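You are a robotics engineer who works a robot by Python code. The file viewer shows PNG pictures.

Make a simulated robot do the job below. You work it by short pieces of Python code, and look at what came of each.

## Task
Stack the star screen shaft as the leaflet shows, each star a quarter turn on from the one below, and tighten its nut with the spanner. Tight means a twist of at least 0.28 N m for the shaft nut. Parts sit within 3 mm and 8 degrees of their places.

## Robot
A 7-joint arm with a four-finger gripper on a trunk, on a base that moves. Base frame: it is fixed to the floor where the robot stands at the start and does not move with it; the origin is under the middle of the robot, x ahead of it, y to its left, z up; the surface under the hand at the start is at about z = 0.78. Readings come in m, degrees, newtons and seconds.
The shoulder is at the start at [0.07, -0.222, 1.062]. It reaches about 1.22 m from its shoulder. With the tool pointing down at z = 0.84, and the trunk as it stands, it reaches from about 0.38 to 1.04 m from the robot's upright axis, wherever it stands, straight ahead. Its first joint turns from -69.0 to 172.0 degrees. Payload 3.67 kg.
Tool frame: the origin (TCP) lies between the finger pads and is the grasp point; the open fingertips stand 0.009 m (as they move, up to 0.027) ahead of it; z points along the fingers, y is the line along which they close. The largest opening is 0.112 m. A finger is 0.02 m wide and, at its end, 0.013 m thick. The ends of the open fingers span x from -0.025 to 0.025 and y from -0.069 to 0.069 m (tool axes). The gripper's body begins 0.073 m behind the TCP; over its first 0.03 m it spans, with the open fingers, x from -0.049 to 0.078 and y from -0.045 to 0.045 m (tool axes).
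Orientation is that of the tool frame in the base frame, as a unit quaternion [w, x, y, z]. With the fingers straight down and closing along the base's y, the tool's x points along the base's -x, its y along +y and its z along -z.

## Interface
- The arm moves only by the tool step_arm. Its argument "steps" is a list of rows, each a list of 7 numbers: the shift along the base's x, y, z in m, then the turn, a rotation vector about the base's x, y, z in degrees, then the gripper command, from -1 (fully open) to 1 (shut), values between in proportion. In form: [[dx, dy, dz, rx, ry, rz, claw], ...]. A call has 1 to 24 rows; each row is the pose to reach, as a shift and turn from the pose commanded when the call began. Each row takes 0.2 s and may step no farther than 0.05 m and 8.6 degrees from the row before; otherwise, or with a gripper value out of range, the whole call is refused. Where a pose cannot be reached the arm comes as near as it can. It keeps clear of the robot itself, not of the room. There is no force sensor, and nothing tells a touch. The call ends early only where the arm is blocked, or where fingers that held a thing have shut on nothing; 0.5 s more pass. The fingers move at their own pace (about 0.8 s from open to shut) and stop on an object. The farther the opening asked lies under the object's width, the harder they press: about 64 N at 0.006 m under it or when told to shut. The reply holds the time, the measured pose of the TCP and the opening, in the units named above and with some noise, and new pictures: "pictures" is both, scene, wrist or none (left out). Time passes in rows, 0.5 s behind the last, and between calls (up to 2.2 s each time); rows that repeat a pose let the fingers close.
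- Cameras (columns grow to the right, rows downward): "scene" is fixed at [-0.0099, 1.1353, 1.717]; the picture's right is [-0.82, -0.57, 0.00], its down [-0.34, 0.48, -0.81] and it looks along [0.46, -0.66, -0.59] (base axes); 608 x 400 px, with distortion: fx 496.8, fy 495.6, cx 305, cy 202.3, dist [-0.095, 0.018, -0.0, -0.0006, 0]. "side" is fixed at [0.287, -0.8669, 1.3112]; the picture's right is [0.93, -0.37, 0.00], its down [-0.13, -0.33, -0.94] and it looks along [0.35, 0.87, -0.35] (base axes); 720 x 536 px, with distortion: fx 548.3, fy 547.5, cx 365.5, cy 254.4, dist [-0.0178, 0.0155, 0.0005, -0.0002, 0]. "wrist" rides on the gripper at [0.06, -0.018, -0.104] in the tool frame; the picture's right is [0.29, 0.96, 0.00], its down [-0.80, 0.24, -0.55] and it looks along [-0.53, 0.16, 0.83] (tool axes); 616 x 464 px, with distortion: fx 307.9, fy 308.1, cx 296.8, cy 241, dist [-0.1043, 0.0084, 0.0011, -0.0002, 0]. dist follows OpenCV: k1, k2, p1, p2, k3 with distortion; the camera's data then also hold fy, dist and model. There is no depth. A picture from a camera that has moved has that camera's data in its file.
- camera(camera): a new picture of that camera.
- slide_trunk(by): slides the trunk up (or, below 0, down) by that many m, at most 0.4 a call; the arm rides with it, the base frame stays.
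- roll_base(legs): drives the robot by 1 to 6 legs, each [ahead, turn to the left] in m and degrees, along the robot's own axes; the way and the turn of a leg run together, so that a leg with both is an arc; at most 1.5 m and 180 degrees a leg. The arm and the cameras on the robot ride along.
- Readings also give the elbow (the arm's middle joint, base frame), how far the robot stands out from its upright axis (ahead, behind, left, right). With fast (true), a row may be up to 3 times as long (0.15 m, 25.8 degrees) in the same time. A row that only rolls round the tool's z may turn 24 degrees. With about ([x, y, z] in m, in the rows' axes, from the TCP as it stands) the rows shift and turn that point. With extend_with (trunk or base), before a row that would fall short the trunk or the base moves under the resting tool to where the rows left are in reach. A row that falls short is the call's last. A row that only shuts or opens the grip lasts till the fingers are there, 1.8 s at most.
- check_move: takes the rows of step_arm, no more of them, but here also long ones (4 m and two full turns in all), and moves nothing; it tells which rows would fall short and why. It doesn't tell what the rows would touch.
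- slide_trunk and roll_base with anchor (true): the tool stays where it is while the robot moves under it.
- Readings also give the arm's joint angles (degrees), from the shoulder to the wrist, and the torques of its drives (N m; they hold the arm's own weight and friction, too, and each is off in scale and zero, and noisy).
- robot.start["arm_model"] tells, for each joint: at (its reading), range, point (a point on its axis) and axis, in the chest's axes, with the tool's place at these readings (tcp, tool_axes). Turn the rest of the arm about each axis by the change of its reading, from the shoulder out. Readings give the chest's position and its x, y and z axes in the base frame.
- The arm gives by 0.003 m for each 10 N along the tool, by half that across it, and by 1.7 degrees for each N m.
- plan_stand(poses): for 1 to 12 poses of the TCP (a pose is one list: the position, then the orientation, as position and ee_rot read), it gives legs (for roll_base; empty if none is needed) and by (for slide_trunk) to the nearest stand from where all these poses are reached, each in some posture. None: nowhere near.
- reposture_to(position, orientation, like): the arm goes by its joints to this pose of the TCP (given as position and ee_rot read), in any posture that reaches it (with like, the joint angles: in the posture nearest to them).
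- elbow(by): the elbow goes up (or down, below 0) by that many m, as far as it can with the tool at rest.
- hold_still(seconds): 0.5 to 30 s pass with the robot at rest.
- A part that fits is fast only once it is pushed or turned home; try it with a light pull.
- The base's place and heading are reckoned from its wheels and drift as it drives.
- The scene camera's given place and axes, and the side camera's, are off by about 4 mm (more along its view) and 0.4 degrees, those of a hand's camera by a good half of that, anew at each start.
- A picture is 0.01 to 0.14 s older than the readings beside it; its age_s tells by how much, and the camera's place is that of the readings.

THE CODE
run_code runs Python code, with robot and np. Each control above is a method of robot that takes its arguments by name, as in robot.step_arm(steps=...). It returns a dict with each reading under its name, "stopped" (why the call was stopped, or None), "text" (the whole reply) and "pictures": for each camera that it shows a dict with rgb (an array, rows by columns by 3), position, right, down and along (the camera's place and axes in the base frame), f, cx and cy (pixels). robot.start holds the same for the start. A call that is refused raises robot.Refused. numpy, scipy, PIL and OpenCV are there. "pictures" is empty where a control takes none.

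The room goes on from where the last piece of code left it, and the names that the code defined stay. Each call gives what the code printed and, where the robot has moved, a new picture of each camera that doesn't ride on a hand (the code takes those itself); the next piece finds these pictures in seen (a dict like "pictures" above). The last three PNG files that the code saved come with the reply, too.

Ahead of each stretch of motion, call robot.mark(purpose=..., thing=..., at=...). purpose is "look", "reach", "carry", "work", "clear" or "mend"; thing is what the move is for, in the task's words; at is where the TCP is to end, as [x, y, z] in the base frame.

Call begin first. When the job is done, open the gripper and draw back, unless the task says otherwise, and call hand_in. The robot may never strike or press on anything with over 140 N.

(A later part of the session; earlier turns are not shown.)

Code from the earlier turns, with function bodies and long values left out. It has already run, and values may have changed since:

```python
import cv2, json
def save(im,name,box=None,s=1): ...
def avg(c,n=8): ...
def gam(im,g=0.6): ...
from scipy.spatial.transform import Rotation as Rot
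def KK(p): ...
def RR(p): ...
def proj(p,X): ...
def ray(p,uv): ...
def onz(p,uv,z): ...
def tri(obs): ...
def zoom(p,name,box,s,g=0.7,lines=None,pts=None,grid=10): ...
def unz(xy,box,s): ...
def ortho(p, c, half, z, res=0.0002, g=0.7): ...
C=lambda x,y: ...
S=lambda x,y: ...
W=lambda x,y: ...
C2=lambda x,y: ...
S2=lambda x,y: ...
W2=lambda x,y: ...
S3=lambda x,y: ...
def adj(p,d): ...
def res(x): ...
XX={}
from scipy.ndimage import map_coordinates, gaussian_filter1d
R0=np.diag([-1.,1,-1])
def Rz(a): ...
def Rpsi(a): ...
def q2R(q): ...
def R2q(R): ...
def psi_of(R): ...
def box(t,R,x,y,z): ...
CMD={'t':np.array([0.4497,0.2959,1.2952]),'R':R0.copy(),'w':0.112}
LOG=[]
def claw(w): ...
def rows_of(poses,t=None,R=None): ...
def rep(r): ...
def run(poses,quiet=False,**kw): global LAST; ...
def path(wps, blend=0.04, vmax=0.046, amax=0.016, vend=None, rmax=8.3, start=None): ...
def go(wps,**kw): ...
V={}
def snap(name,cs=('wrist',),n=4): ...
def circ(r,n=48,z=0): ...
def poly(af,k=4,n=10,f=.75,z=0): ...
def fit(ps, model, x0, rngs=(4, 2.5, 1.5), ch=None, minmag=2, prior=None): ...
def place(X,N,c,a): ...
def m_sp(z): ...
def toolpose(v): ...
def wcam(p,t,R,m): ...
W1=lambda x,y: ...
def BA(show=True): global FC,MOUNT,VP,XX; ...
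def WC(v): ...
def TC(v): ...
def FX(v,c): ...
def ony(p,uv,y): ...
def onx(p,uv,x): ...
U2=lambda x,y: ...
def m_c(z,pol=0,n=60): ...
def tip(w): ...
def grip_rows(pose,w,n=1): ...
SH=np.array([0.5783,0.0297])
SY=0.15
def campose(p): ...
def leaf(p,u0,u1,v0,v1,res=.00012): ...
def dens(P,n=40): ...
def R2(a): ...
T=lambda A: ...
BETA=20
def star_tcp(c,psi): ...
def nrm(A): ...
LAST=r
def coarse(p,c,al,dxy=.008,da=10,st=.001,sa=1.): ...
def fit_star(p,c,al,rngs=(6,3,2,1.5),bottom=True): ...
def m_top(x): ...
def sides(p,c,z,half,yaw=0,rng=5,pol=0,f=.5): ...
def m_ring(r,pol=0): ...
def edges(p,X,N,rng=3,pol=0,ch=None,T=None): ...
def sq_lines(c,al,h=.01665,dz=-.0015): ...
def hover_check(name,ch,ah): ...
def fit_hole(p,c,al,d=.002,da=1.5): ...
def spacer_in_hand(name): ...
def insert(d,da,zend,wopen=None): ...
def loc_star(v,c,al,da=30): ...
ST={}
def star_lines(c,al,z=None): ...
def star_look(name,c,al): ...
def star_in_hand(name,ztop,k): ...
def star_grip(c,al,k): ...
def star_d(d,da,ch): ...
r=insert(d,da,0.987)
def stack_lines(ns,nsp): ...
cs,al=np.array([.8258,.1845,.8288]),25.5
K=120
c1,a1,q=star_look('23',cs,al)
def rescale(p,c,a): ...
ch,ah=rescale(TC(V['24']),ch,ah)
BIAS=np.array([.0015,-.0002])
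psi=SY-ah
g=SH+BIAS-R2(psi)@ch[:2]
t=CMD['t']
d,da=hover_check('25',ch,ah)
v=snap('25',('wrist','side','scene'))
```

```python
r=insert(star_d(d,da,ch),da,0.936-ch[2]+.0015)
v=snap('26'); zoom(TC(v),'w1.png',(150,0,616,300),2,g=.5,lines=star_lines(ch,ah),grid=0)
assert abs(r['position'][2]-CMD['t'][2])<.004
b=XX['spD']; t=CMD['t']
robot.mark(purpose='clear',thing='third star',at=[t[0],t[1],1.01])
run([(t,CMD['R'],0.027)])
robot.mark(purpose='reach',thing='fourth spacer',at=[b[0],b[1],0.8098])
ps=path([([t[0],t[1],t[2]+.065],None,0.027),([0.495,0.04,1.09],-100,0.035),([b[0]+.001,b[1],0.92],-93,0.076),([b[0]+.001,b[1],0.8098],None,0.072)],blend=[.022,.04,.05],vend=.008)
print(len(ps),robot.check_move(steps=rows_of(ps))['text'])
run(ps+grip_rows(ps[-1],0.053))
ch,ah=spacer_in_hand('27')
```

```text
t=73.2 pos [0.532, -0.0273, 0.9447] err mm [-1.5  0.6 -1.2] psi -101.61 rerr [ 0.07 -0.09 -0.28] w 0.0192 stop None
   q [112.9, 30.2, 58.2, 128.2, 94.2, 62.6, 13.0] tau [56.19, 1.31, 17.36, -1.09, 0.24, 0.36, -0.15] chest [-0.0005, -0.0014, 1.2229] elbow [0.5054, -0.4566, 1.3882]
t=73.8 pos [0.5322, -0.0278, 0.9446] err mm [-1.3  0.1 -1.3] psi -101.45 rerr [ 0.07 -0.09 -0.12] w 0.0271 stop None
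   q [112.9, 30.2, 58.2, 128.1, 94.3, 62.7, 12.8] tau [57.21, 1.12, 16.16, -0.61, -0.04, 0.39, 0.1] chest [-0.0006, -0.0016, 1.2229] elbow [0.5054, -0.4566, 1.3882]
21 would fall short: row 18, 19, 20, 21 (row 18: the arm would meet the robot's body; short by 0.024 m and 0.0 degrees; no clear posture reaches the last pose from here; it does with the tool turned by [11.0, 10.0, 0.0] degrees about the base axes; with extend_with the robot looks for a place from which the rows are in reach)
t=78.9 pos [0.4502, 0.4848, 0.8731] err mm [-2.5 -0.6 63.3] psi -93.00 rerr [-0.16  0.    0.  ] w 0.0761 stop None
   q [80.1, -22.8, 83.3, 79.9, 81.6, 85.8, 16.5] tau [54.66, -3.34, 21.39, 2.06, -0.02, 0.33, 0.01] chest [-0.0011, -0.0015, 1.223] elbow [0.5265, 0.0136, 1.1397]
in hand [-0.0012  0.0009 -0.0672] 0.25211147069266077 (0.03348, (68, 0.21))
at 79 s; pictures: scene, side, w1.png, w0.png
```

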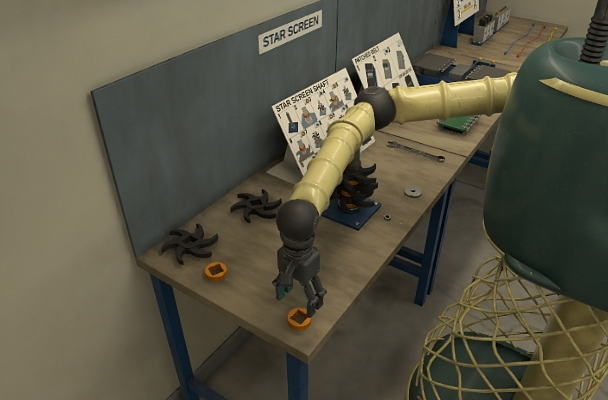

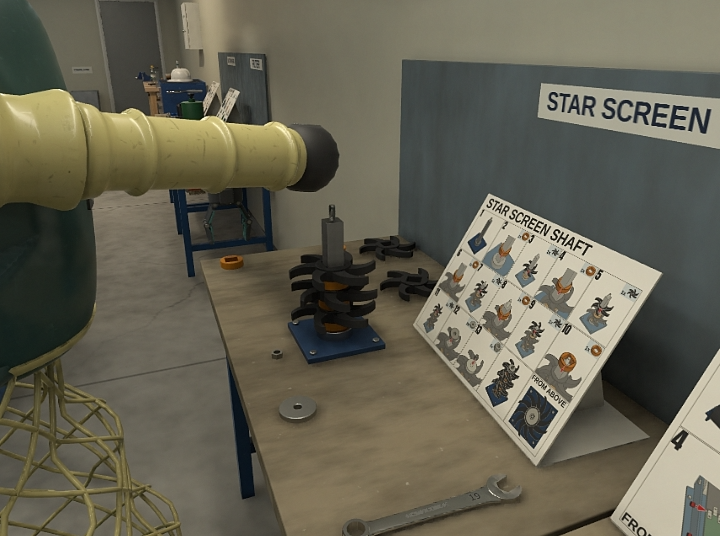

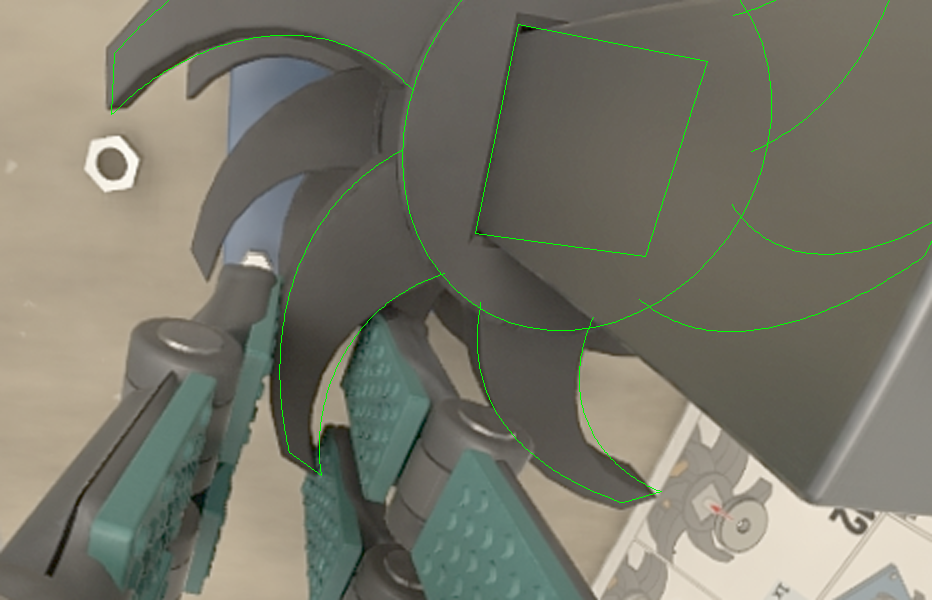

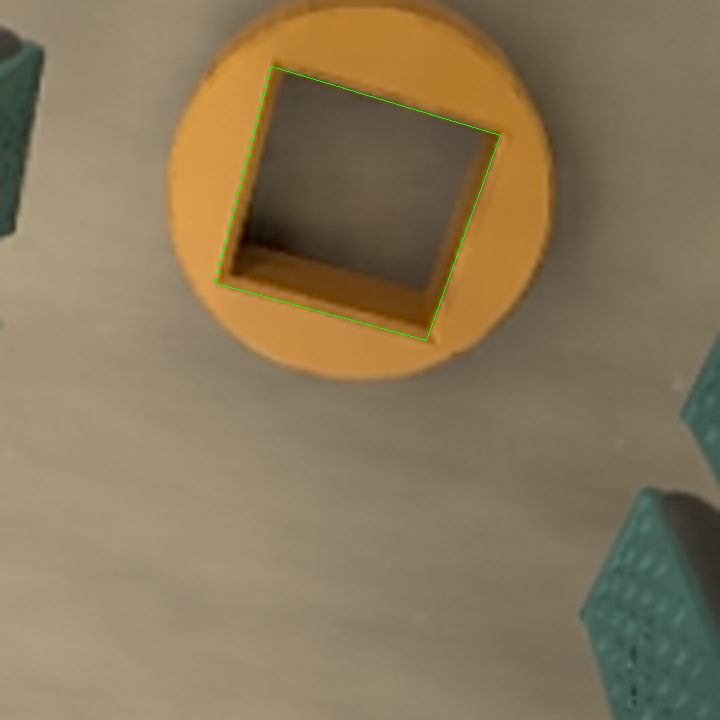

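```python
print(LAST['text'])
AM=robot.start['arm_model']; Aq=np.array(AM['at']); Ap=np.array(AM['point']); Aa=np.array(AM['axis']); Aa/=np.linalg.norm(Aa,axis=1)[:,None]; Ar=np.array(AM['range'])
def fk(q,chest,head=0):
    R=Rz(head); t=np.array(chest,float); Ps=[];As=[]
    for i in range(7):
        Ps.append(R@Ap[i]+t); As.append(R@Aa[i]); Ri=Rot.from_rotvec(Aa[i]*np.radians(q[i]-Aq[i])).as_matrix()
        t=t+R@(Ap[i]-Ri@Ap[i]); R=R@Ri
    return R@np.array(AM['tcp'])+t,R@np.array(AM['tool_axes']).T,np.array(Ps),np.array(As)
def ik(q,t,R,chest,head=0):
    q=np.array(q,float)
    for it in range(6):
        p,Rm,Ps,As=fk(q,chest,head); J=np.r_[np.cross(As,p-Ps).T,As.T]
        q+=np.degrees(np.linalg.pinv(J)@np.r_[t-p,Rot.from_matrix(R@Rm.T).as_rotvec()])
    return q
def sim(q,poses,chest,head=0):
    out=[]
    for t,R,w in poses: q=ik(q,t,R,chest,head); out.append((q,fk(q,chest,head)[2]))
    return out
for i in range(len(LOG)-12,len(LOG)):
    (c0,r0),(c1,r1)=LOG[i-1],LOG[i]
    if np.linalg.norm(c0['t']-c1['t'])<.1: continue
    o=sim(r0['joint angles'],path([(r1['position'],c1['R'],None)],start=c0),r1['chest position']); print(o[-1][0].round(),r1['joint angles'],o[-1][1][3],r1['elbow'])
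q=LAST['joint angles']; tt=np.array(LAST['position'])
for h in range(0,22,2):
    q=ik(q,tt,CMD['R'],LAST['chest position'],h); print(h,q.round(),fk(q,LAST['chest position'],h)[2][3])
PO=lambda p,a:[float(x) for x in list(p)+R2q(Rpsi(a))]
print(robot.plan_stand(poses=[PO([.4527,.4854,.81],-93),PO([.729,.476,.81],-116),PO([.822,.375,.812],-100),PO([*SH,1.0],-90),PO([.44,0,.81],0),PO([.56,-.425,.81],-180)])['text'])
```

```text
clock: 78.9
position: [0.4502, 0.4848, 0.8731]
ee_rot: [0.001, 0.725, 0.688, -0.001]
gripper_width: 0.0761
joint angles: [80.1, -22.8, 83.3, 79.9, 81.6, 85.8, 16.5]
joint torques: [54.66, -3.34, 21.39, 2.06, -0.02, 0.33, 0.01]
elbow: [0.5265, 0.0136, 1.1397]
out of reach, approached as far as the arm can: row 17 (row 17: the arm would meet the robot's body; short by 0.003 m and 0.0 degrees)
joints allow a turn about the tool's z of: [150.0, -180.0]
trunk travel left (down, up): [-0.67, 0.17]
robot x, y, heading: [-0.0037, 0.0031, -0.1]
stands out: [0.609, 0.28, 0.574, 0.31]
chest position: [-0.0011, -0.0015, 1.223]
chest axes: [[1.0, -0.0002, 0.0003], [0.0002, 1.0, 0.0003], [-0.0003, -0.0003, 1.0]]
[106.  33.  60. 124.  90.  65. -21.] [106.0, 32.8, 59.7, 123.8, 89.5, 64.4, -20.5] [ 0.5121 -0.4761  1.3297] [0.5102, -0.4786, 1.331]
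[107.  62.  43. 132.  74.  61. -36.] [104.9, 62.7, 45.3, 131.8, 73.3, 62.4, -36.4] [ 0.3315 -0.67    1.2717] [0.3302, -0.67, 1.2637]
[115.  27.  70. 119. 106.  73.  -4.] [117.4, 26.4, 67.5, 119.3, 107.8, 70.4, -5.3] [ 0.508  -0.4291  1.4129] [0.505, -0.4238, 1.4294]
[ 97.   9.  64.  78. 103.  68. -41.] [97.3, 9.4, 64.1, 78.1, 103.3, 67.8, -41.1] [ 0.5857 -0.2742  1.2731] [0.5873, -0.273, 1.2721]
[121.  33.  64. 128. 107.  69.   8.] [121.2, 32.9, 64.4, 128.0, 107.1, 69.1, 7.5] [ 0.467  -0.4782  1.4435] [0.4662, -0.4788, 1.4445]
[113.  30.  58. 128.  94.  62.  13.] [112.9, 30.2, 58.2, 128.2, 94.2, 62.6, 13.0] [ 0.5065 -0.4536  1.3884] [0.5054, -0.4566, 1.3882]
[ 97. -27.  69.  80. 101.  68.  16.] [80.1, -22.8, 83.3, 79.9, 81.6, 85.8, 16.5] [0.5163 0.0406 1.2679] [0.5265, 0.0136, 1.1397]
0 [ 80. -23.  83.  80.  81.  86.  16.] [0.5265 0.0114 1.1376]
2 [ 80. -21.  83.  81.  81.  85.  17.] [0.5348 0.0129 1.1379]
4 [ 80. -18.  84.  82.  81.  85.  18.] [0.5431 0.0145 1.1383]
6 [ 81. -16.  84.  83.  81.  85.  19.] [0.5513 0.0162 1.1387]
8 [ 81. -14.  84.  84.  81.  85.  20.] [0.5595 0.0181 1.1391]
10 [ 81. -12.  84.  86.  81.  85.  21.] [0.5676 0.0201 1.1396]
12 [ 81. -10.  84.  87.  81.  85.  22.] [0.5757 0.0223 1.14  ]
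14 [81. -8. 84. 88. 81. 85. 23.] [0.5836 0.0245 1.1406]
16 [81. -5. 84. 89. 81. 85. 24.] [0.5915 0.027  1.1411]
18 [81. -3. 84. 90. 81. 85. 25.] [0.5993 0.0295 1.1417]
20 [81. -1. 85. 92. 81. 85. 26.] [0.6069 0.0321 1.1423]
legs: [[0.0, 71.6], [0.2372, 0.0], [0.0, -71.6]]
by: 0.1
at 79 s; pictures: scene, side
```

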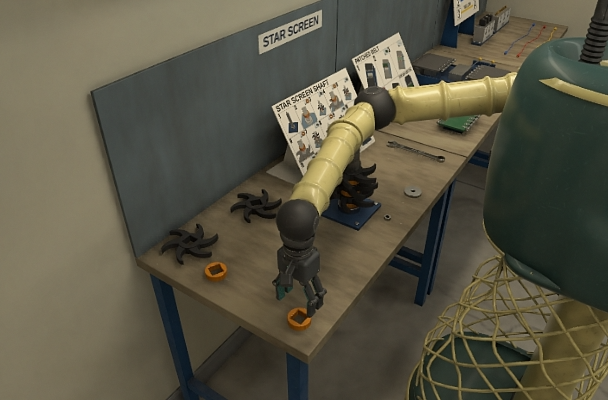

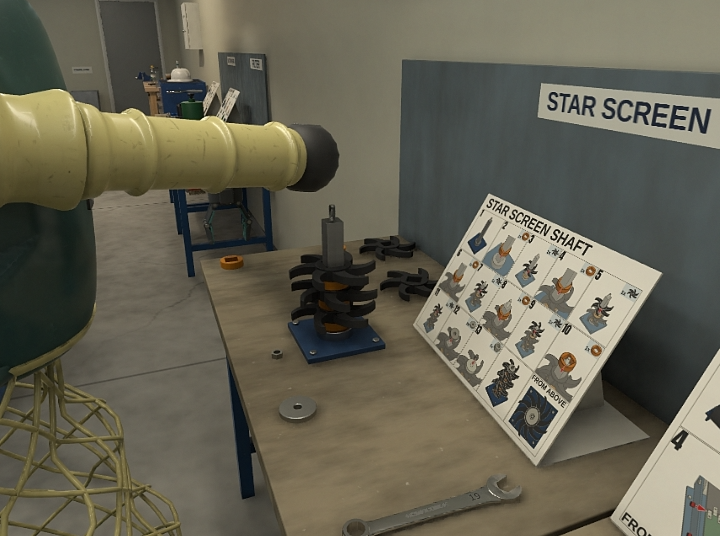

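```python
robot.mark(purpose='reach',thing='fourth spacer',at=[b[0],b[1],0.8098])
r=robot.roll_base(legs=[[0,15]],anchor=True); LAST=r; print(r['text'])
assert not r['stopped']
r=robot.elbow(by=0.17); LAST=r; print(r['text'])
```

```text
clock: 81.9
position: [0.4526, 0.4848, 0.8729]
ee_rot: [0.0, 0.726, 0.688, 0.001]
gripper_width: 0.0761
joint angles: [81.5, -6.4, 84.2, 88.9, 81.5, 85.0, 24.2]
joint torques: [62.84, -0.34, 22.41, 2.24, 0.08, 0.42, -0.01]
elbow: [0.5897, 0.0237, 1.1432]
trunk travel left (down, up): [-0.67, 0.17]
robot x, y, heading: [0.0015, 0.0014, 15.1]
stands out: [0.657, 0.28, 0.441, 0.3]
chest position: [-0.0005, -0.001, 1.2231]
chest axes: [[0.9665, 0.2566, -0.0003], [-0.2566, 0.9665, 0.0], [0.0002, 0.0001, 1.0]]
clock: 83.5
position: [0.4527, 0.4846, 0.8729]
ee_rot: [0.002, 0.726, 0.687, 0.001]
gripper_width: 0.0761
joint angles: [100.8, -11.8, 65.1, 88.9, 102.2, 63.7, 23.5]
joint torques: [61.12, 9.32, 18.77, -1.5, 0.27, 0.48, 0.08]
elbow: [0.5715, 0.0648, 1.2983]
trunk travel left (down, up): [-0.67, 0.17]
robot x, y, heading: [0.0015, 0.0014, 15.0]
stands out: [0.654, 0.28, 0.441, 0.301]
chest position: [-0.0009, -0.0009, 1.2237]
chest axes: [[0.9667, 0.2561, 0.0001], [-0.2561, 0.9667, -0.0002], [-0.0001, 0.0002, 1.0]]
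at 83 s; pictures: scene, side
```

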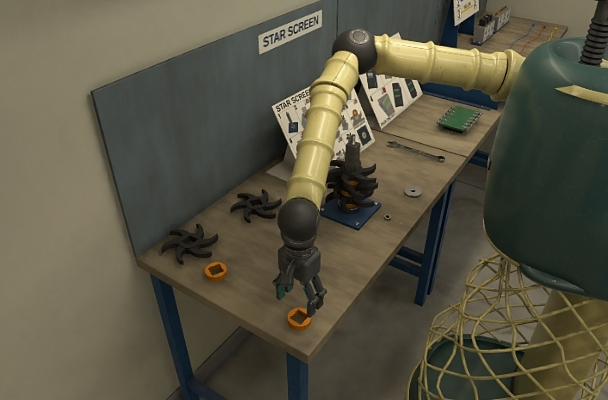

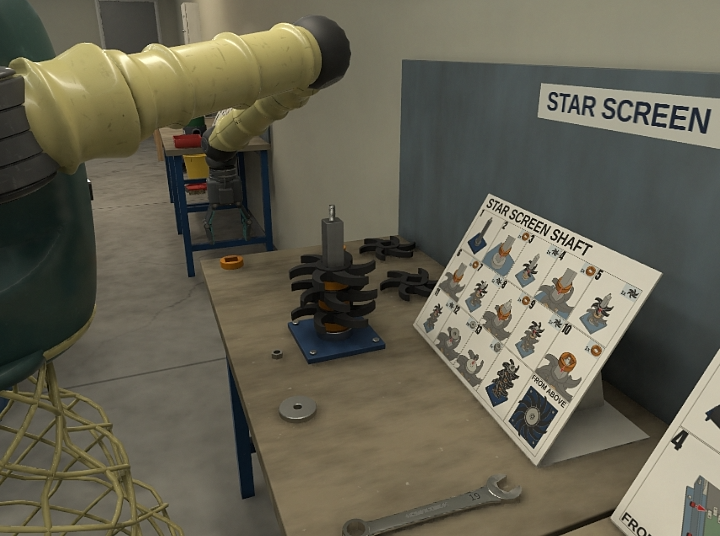

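```python
CMD.update(t=np.array([0.4527,0.4849,0.8729]),R=Rpsi(-93),w=0.076); HEAD=14.85
def clearance(out):
    m=9
    for q,Ps in out:
        for A,B,r0,r1 in((Ps[1],Ps[3],.07,.06),(Ps[3],Ps[5],.06,.043)):
            s=np.linspace(0,1,30); m=min(m,(np.linalg.norm(A+s[:,None]*(B-A)-[*SH,1.048],axis=1)-r0-(r1-r0)*s).min())
    return m
def run(poses,quiet=False,**kw):
    global LAST
    o=sim(LAST['joint angles'],poses,LAST['chest position'],HEAD); qs=np.array([q for q,_ in o]); cl=clearance(o)
    assert cl>.015,('arm near the stud',cl)
    assert (qs>Ar[:,0]).all() and (qs<Ar[:,1]).all(),(qs.min(0),qs.max(0))
    for i in range(0,len(poses),24):
        ch=poses[i:i+24]; rows=rows_of(ch)
        tx=robot.check_move(steps=rows)['text']; assert 'every row' in tx,tx
        r=robot.step_arm(steps=rows,**kw); LAST=r
        CMD.update(t=np.array(ch[-1][0],float),R=ch[-1][1].copy(),w=ch[-1][2]); LOG.append((dict(CMD),r))
        if not quiet or r['stopped']: rep(r)
        if r['stopped'] or 'out of reach' in r['text']: print(r['text']); raise RuntimeError('stopped')
    return r
v=snap('28'); p=WC(v); c1,a1,q=fit_hole(p,XX['spD'],-3,d=.006); print(c1,a1,q,toolpose(v)[0]-CMD['t'])
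zoom(p,'w.png',(210,80,390,260),4,lines=sq_lines(c1,a1),grid=0)
assert np.linalg.norm(c1-XX['spD'])<.006 and q[1][1]<.2
ps=path([([c1[0],c1[1],0.8098],a1-90,0.072)],vend=.008); run(ps+grip_rows(ps[-1],0.053))
ch,ah=spacer_in_hand('29')
```

```text
[0.4552 0.4841 0.7984] -2.696849012893087 (0.03314, (68, 0.1)) [ 0.0005 -0.0008  0.0004]
t=85.4 pos [0.4561, 0.4846, 0.8102] err mm [0.9 0.5 0.4] psi -92.75 rerr [-0.08 -0.08 -0.06] w 0.0569 stop None
   q [96.4, -13.1, 61.7, 86.2, 99.2, 61.0, 22.9] tau [63.09, 4.34, 19.22, -1.58, -0.17, 0.43, 0.15] chest [-0.0006, -0.0011, 1.2237] elbow [0.5672, 0.0766, 1.2656]
in hand [ 0.0002  0.0004 -0.0125] -0.12612473022947254 (0.03305, (64, 0.09))
at 85 s; pictures: scene, side, w.png, w0.png
```

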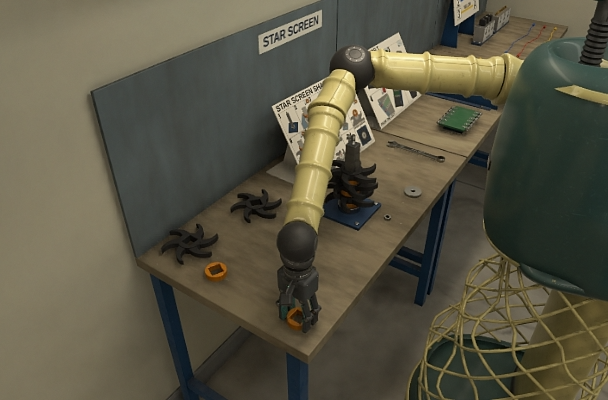

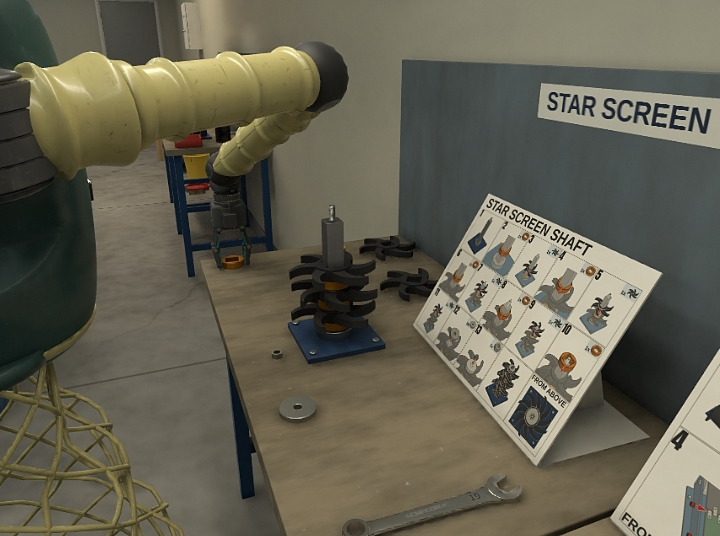

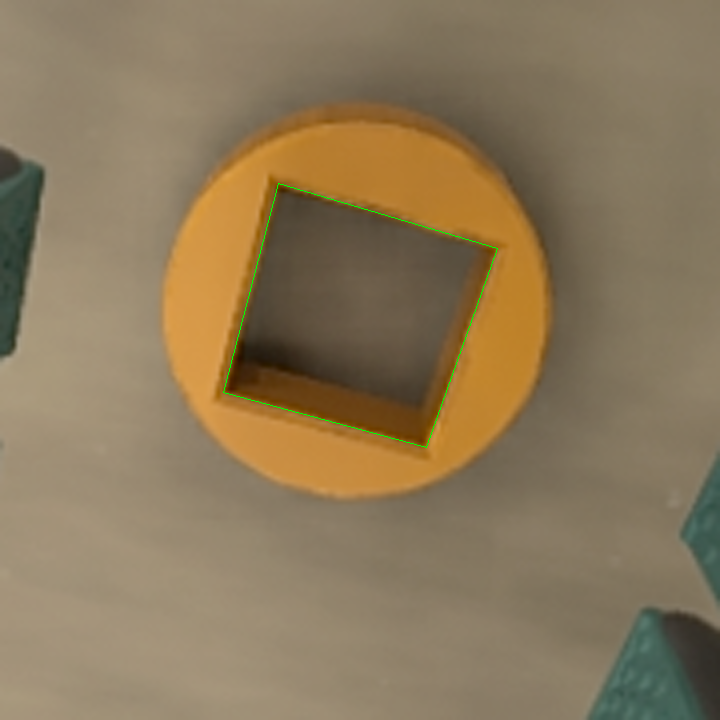

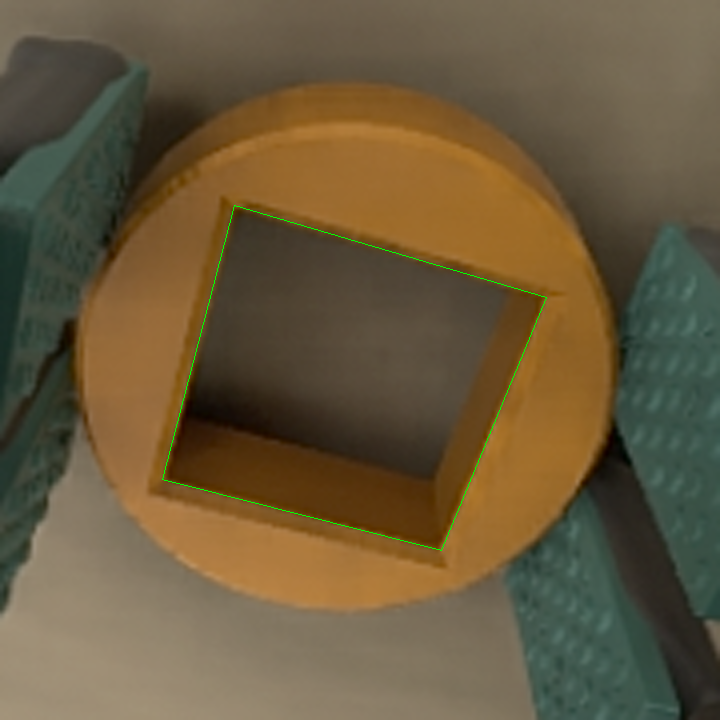

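```python
ch,ah=rescale(TC(V['29']),ch,ah); print(ch,ah)
def find_stud(p,c0,z=1.0477,d=.006):
    im=cv2.GaussianBlur(p['rgb'].astype(float).mean(2),(0,0),.5); g=np.arange(-d,d+1e-9,.00025); D=np.stack(np.meshgrid(g,g,[0.]),-1).reshape(-1,1,3)
    X,N=circ(.005,40); X=X+[c0[0],c0[1],z]; f=lambda Y:(lambda u:map_coordinates(im,[u[...,1],u[...,0]],order=1,mode='nearest'))(proj(p,Y+D))
    s=np.minimum(np.abs(f(X+N*.0004)-f(X-N*.0004)),15).mean(1)-np.minimum(np.abs(f(X-N*.0006)-f(X-N*.002)),15).mean(1)
    c=np.array(c0[:2])+D[s.argmax(),0,:2]
    return fit(p,m_c(z),[*c,.00503],prior=[1,1,.00005],rngs=(1.5,1.2),ch='mag')
def hover_check(name,ch,ah):
    v=snap(name,('wrist','side')); p=WC(v); t,Rm=toolpose(v); print('pose err',t-CMD['t'])
    cw,aw,q=fit_hole(p,t+Rm@R0.T@ch,ah+psi_of(Rm)); print('hole',t+Rm@R0.T@ch,cw,aw,q)
    x,q=find_stud(p,cw); print('stud',x,q); d=x[:2]-cw[:2]; da=(SY-aw+45)%90-45; print('correction',d,da)
    zoom(p,'w.png',tuple(int(q) for q in np.r_[np.maximum(proj(p,cw)-80,0),proj(p,cw)+80]),5,g=.6,lines=sq_lines(cw,aw)+[m_c(1.0477)(x)[0]]+sq_lines([x[0],x[1],1.0195],SY,.0159,0),grid=0)
    return d,da
BIAS=np.array([.002,-.0015])
psi=SY-90-ah; g=SH+BIAS-R2(psi)@ch[:2]; t=CMD['t']
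robot.mark(purpose='carry',thing='fourth spacer',at=[*g,0.987])
go([([t[0],t[1],0.88],None,None),([0.545,0.15,1.108],psi,None),([*g,1.108],psi,None),([*g,1.0477-ch[2]],None,None)],blend=[.03,.05,.02],vend=0.008)
d,da=hover_check('30',ch,ah)
```

```text
[ 0.0007  0.0006 -0.0136] -0.11079104266159685
19 rows
t=89.7 pos [0.5791, 0.0279, 1.0617] err mm [-0.6 -1.   0.4] psi -90.16 rerr [-0.08 -0.08 -0.42] w 0.0569 stop None
   q [120.1, 44.4, 63.6, 127.3, 104.4, 74.2, 0.9] tau [53.55, -3.42, 17.2, -2.35, -0.26, 0.34, 0.29] chest [-0.0006, -0.0013, 1.2231] elbow [0.5497, -0.4359, 1.4057]
pose err [ 0.0001 -0.0012  0.0007]
hole [0.5804 0.027  1.0484] [0.5804 0.027  1.0484] -90.25165681449207 (0.03344, (64, 0.11))
stud [0.5793 0.0268 0.0051] (63, 0.09)
correction [-0.0011 -0.0002] 0.40165681449207113
at 90 s; pictures: scene, side, w.png
```

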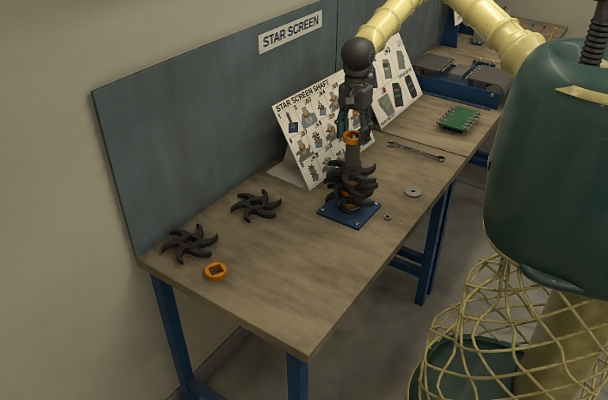

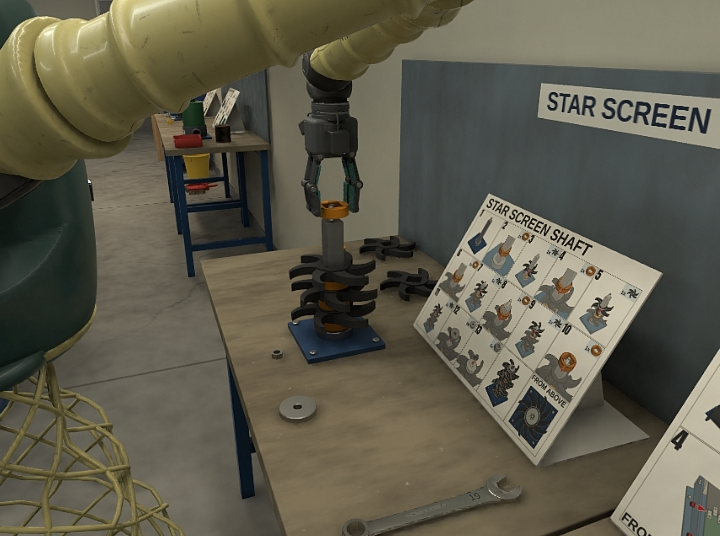

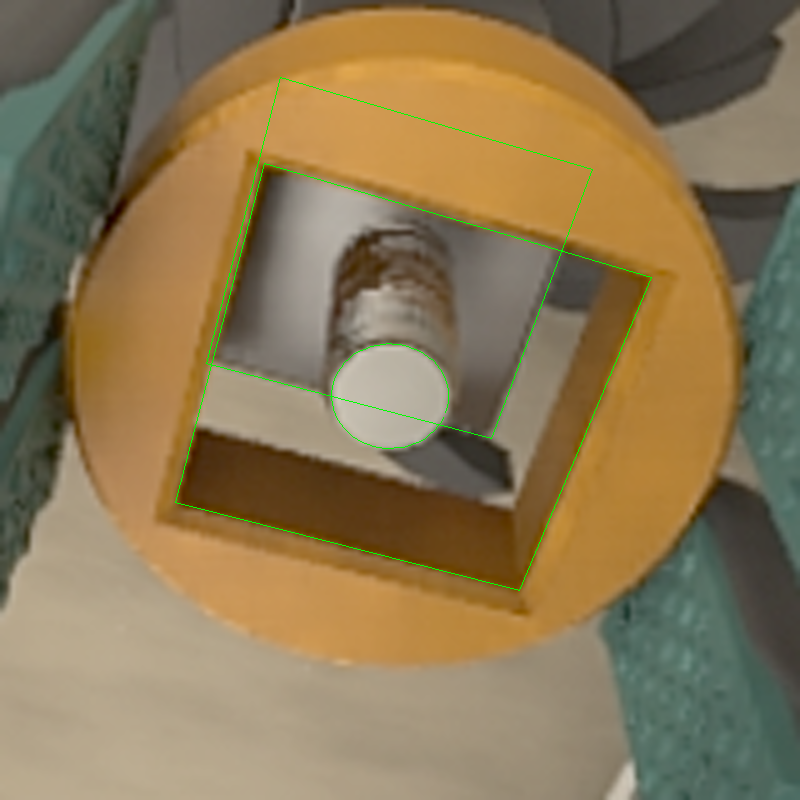

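```python
SY=0.0
r=insert(d,da-.15,0.986)
assert abs(r['position'][2]-CMD['t'][2])<.003
run([(CMD['t'],CMD['R'],.072)])
cs,al=np.array([.8285,.1815,.804]),55.; K=180
psi=al-K+BETA; g=star_tcp(cs,psi); t=CMD['t']; print(psi,g)
robot.mark(purpose='reach',thing='fourth star',at=[*g,0.812])
go([([t[0],t[1],1.10],None,0.072),([0.70,0.10,1.09],-98,0.045),([*g,0.97],psi,0.026),([*g,cs[2]+.047],psi,0.026)],blend=[.02,.06,.04],vend=0.01)
c1,a1,q=star_look('31',cs,al)
if np.linalg.norm(c1-cs)<.005 and abs(a1-al)<2.5:
    star_grip(c1,a1+.7,K); ch,ah=star_in_hand('32',cs[2],K); ch,ah=rescale(TC(V['32']),ch,ah); print(ch,ah)
```

```text
t=92.7 pos [0.5782, 0.0292, 0.9877] err mm [-0.4  0.4  1.7] psi -89.51 rerr [ 0.   -0.16 -0.03] w 0.0569 stop None
   q [114.5, 43.3, 60.1, 127.9, 96.7, 69.7, 3.1] tau [54.0, -3.61, 19.74, -1.05, 0.1, 0.31, 0.07] chest [-0.0004, -0.0016, 1.2231] elbow [0.5696, -0.4235, 1.3721]
t=93.3 pos [0.5779, 0.0298, 0.9876] err mm [-0.7  1.   1.6] psi -89.51 rerr [ 0.   -0.16 -0.03] w 0.0721 stop None
   q [114.6, 43.3, 60.2, 127.9, 96.8, 69.7, 3.1] tau [53.42, -2.02, 18.57, -1.38, 0.06, 0.22, 0.04] chest [-0.0004, -0.0016, 1.2231] elbow [0.5696, -0.4235, 1.3721]
-105.0 [0.779  0.1277]
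15 rows
t=96.7 pos [0.7784, 0.1264, 0.8495] err mm [-0.6 -1.3 -1.5] psi -104.95 rerr [ 0.14 -0.18  0.05] w 0.0262 stop None
   q [100.2, 27.4, 58.0, 92.7, 98.6, 62.4, 0.5] tau [71.87, 2.11, 18.21, -1.06, 0.01, 0.48, 0.25] chest [-0.0004, -0.0015, 1.2236] elbow [0.6333, -0.2796, 1.2857]
star [0.827  0.1807 0.804 ] 53.855684670186385 (73, 0.6) hole (array([0.8262, 0.182 , 0.804 ]), 54.67692404555848, (0.03306, (55, 0.05))) pose err [-0.0004 -0.0016 -0.0006]
t=98.3 pos [0.7756, 0.1272, 0.8139] err mm [-1.8 -1.7  2.4] psi -105.53 rerr [ 0.21 -0.27 -0.08] w 0.0186 stop None
   q [97.9, 26.5, 56.9, 91.6, 97.1, 60.3, 1.4] tau [70.63, 1.78, 17.9, -1.41, 0.28, 0.45, 0.07] chest [-0.0004, -0.0014, 1.2236] elbow [0.638, -0.2729, 1.2682]
in hand [-0.0648  0.0349 -0.0102] 160.0 [-0.067   0.0336 -0.0102] 160.4370435592328 (0.03338, (53, 0.01))
[-0.067   0.0336 -0.0101] 160.45320413684655
at 98 s; pictures: scene, side, w0.png, w1.png
```

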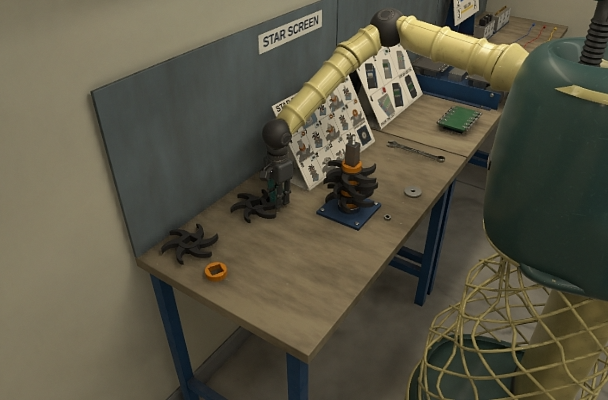

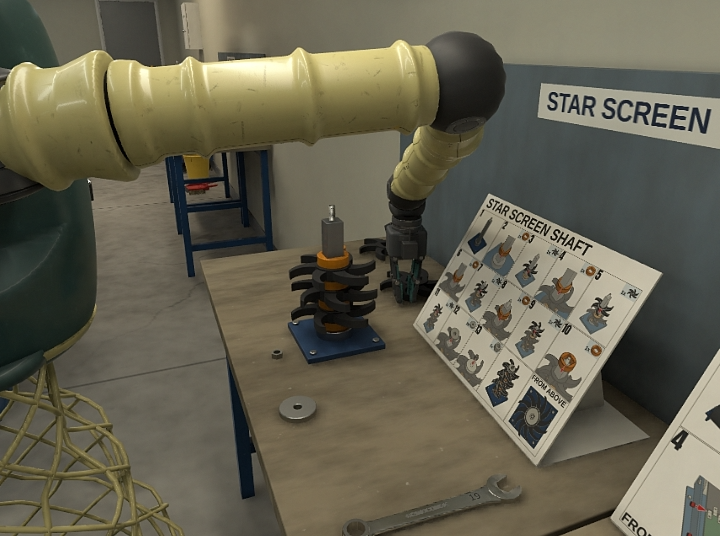

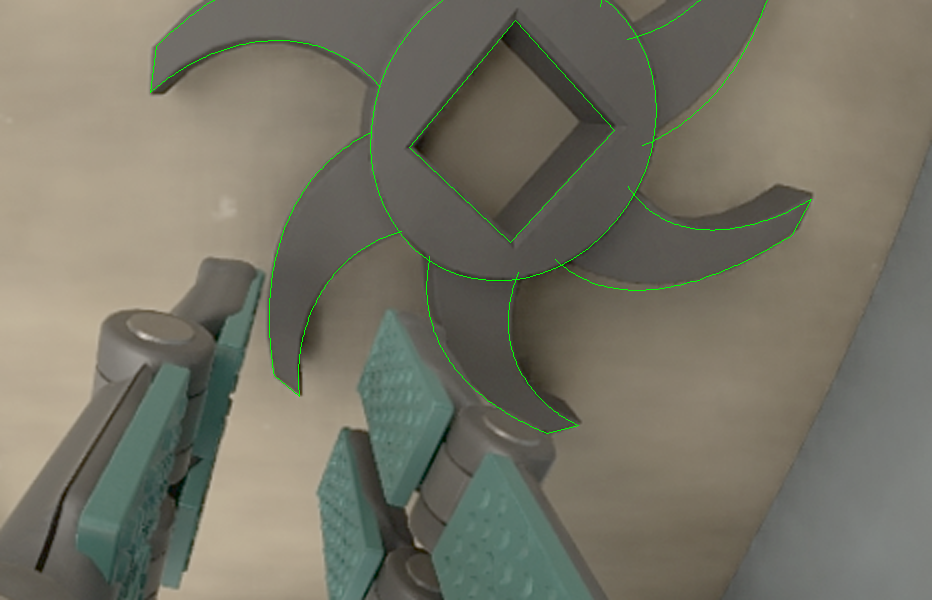

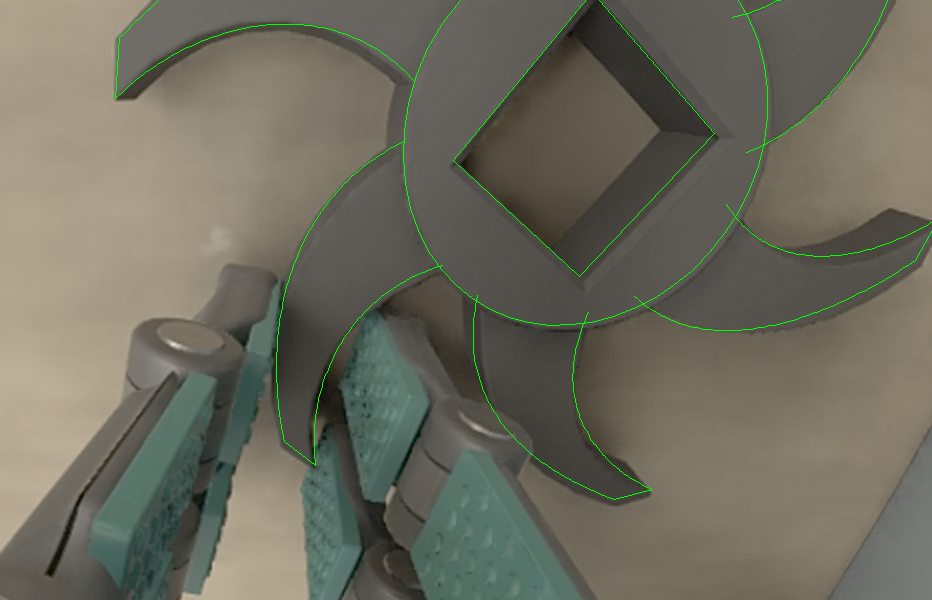

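```python
BIAS=np.array([.0015,-.002]); ch=np.array([-.0662,.0338,-.0101]); ah=160.6
psi=SY+90-ah; g=SH+BIAS-R2(psi)@ch[:2]; t=CMD['t']; print(psi,g)
robot.mark(purpose='carry',thing='fourth star',at=[*g,0.989])
go([([t[0],t[1],0.88],None,None),([0.71,0.06,1.108],-85,None),([*g,1.108],psi,None),([*g,1.051-ch[2]],None,None)],blend=[.025,.05,.02],vend=0.008)
v=snap('33'); ch,ah=rescale(TC(v),ch,ah); print(ch,ah)
d,da=hover_check('33',ch,ah)
```

```text
-70.6 [ 0.5699 -0.046 ]
16 rows
t=101.9 pos [0.5692, -0.0476, 1.0619] err mm [-0.7 -1.6  0.8] psi -70.72 rerr [ 0.16  0.03 -0.12] w 0.0186 stop None
   q [121.5, 54.7, 62.6, 132.3, 102.7, 77.6, -22.6] tau [47.13, -6.55, 19.22, -2.26, 0.03, 0.26, -0.04] chest [0.0004, -0.0006, 1.2218] elbow [0.5056, -0.513, 1.3753]
[-0.0665  0.0348 -0.0099] 160.3686772058988
pose err [-0.001  -0.0018  0.0008]
hole [0.5797 0.0265 1.0521] [0.5797 0.0265 1.0521] 89.65198888379936 (0.03336, (63, 0.09))
stud [0.5787 0.0282 0.005 ] (60, 0.08)
correction [-0.001   0.0017] 0.34801111620063807
at 102 s; pictures: scene, side, w.png
```

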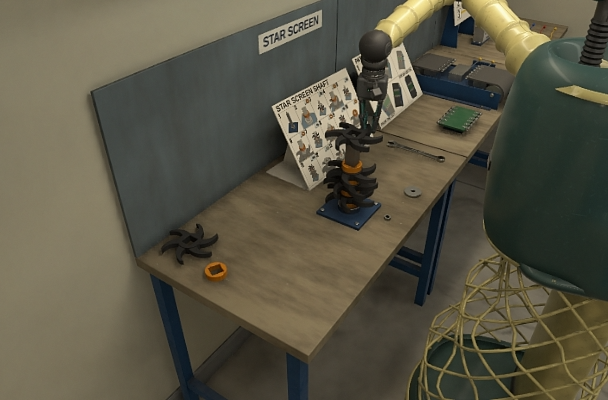

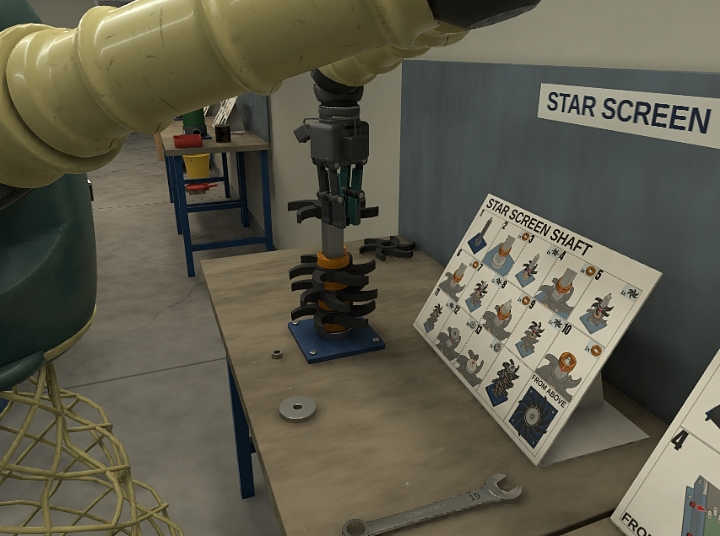

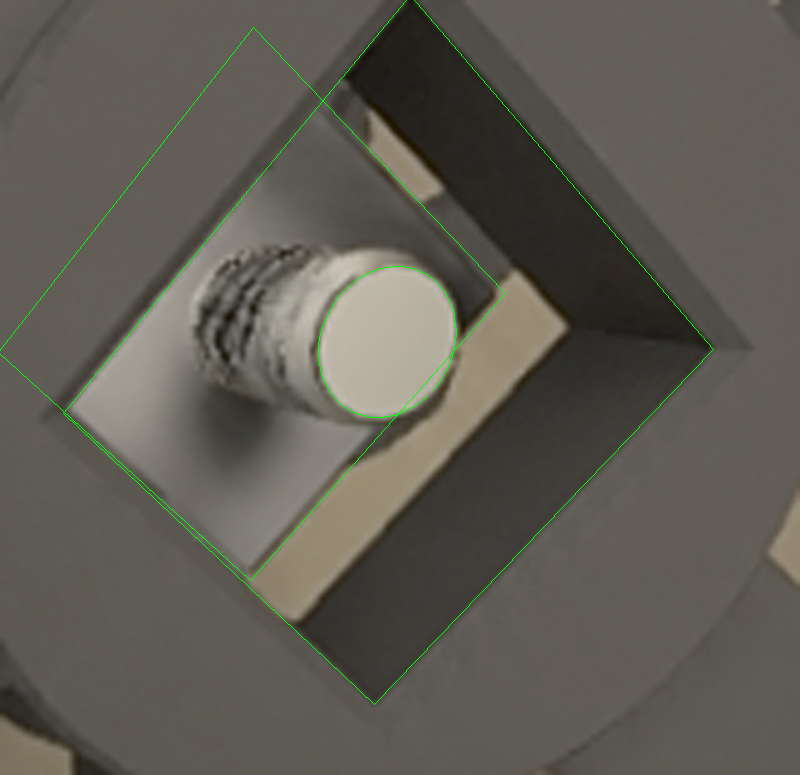

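```python
r=insert(star_d(d*[1,.9],da,ch),da,0.978-ch[2]+.001)
v=snap('34'); zoom(TC(v),'w1.png',(150,0,616,300),2,g=.5,lines=star_lines(ch,ah),grid=0)
assert abs(r['position'][2]-CMD['t'][2])<.004
b=XX['spE']+[.003,-.003,0]; t=CMD['t']
robot.mark(purpose='clear',thing='fourth star',at=[t[0],t[1],1.09])
run([(t,CMD['R'],0.027)])
robot.mark(purpose='reach',thing='fifth spacer',at=[b[0],b[1],0.809])
ps=path([([t[0],t[1],1.10],None,0.027),([0.62,0.11,1.10],-88,0.05),([b[0],b[1],0.92],-116,0.076),([b[0],b[1],0.809],None,0.072)],blend=[.025,.06,.05],vend=.008)
print(len(ps),clearance(sim(LAST['joint angles'],ps,LAST['chest position'],HEAD)))
run(ps+grip_rows(ps[-1],0.053))
ch,ah=spacer_in_hand('35'); ch,ah=rescale(TC(V['35']),ch,ah); print(ch,ah)
```

```text
t=104.3 pos [0.569, -0.0486, 1.0203] err mm [-0.4 -4.1 31.4] psi -69.13 rerr [ 3.93 -0.38  1.12] w 0.0183 stop stopped in row 10: the arm was blocked; the commanded pose is now the measured one
   q [117.8, 56.8, 61.0, 133.3, 97.4, 72.3, -24.3] tau [57.61, -5.29, 28.71, -8.16, -2.18, -1.74, 0.29] chest [0.0002, -0.0005, 1.2205] elbow [0.5025, -0.5257, 1.3507]
clock: 104.3
position: [0.569, -0.0486, 1.0203]
ee_rot: [-0.017, 0.567, 0.823, 0.03]
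gripper_width: 0.0183
joint angles: [117.8, 56.8, 61.0, 133.3, 97.4, 72.3, -24.3]
joint torques: [57.61, -5.29, 28.71, -8.16, -2.18, -1.74, 0.29]
elbow: [0.5025, -0.5257, 1.3507]
joints allow a turn about the tool's z of: [250.0, -140.0]
trunk travel left (down, up): [-0.671, 0.169]
robot x, y, heading: [0.0013, 0.0013, 15.0]
stands out: [0.589, 0.28, 0.3, 0.728]
chest position: [0.0002, -0.0005, 1.2205]
chest axes: [[0.9668, 0.2556, 0.0003], [-0.2556, 0.9668, 0.0001], [-0.0002, -0.0001, 1.0]]
stopped in row 10: the arm was blocked; the commanded pose is now the measured one
Traceback (most recent call last):
  File "code42", line 2, in <module>
    r=insert(star_d(d*[1,.9],da,ch),da,0.978-ch[2]+.001)
  File "code28", line 8, in insert
    return run(ps+(grip_rows(ps[-1],wopen) if wopen else []))
  File "code38", line 20, in run
    if r['stopped'] or 'out of reach' in r['text']: print(r['text']); raise RuntimeError('stopped')
                                                                      ^^^^^^^^^^^^^^^^^^^^^^^^^^^^^
RuntimeError: stopped
at 104 s; pictures: scene, side
```

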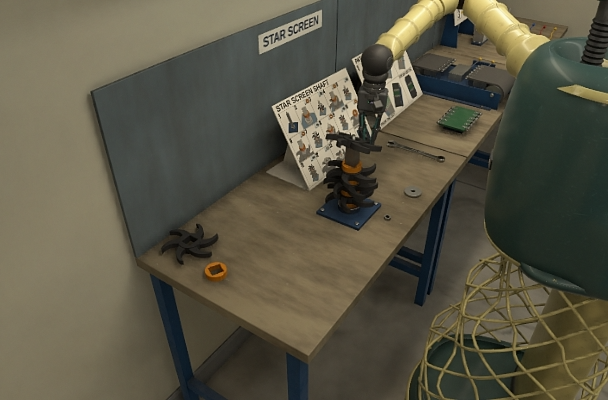

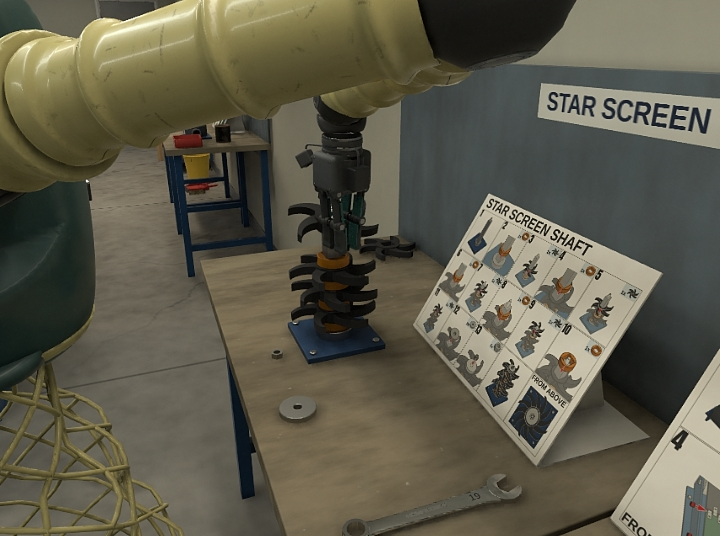

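```python
CMD.update(t=np.array(LAST['position']),R=q2R(LAST['ee_rot']))
v=snap('34',('wrist','side','scene'),8); t,Rm=toolpose(v); print(t,campose(v['wrist']))
zoom(TC(v),'w1.png',(100,0,616,350),2.5,g=.5,lines=star_lines(ch,ah),grid=0)
zoom(FX(v,'side'),'s.png',(275,160,395,290),9,g=.5); zoom(FX(v,'scene'),'c.png',(315,100,400,190),12,g=.5)
```

```text
[ 0.5698 -0.049   1.0203] (array([ 0.5708, -0.0496,  1.0204]), array([[-0.3558,  0.9345,  0.0057],
       [ 0.9325,  0.3547,  0.0678],
       [ 0.0614,  0.0295, -0.9977]]))
at 104 s; pictures: w1.png, s.png, c.png
```

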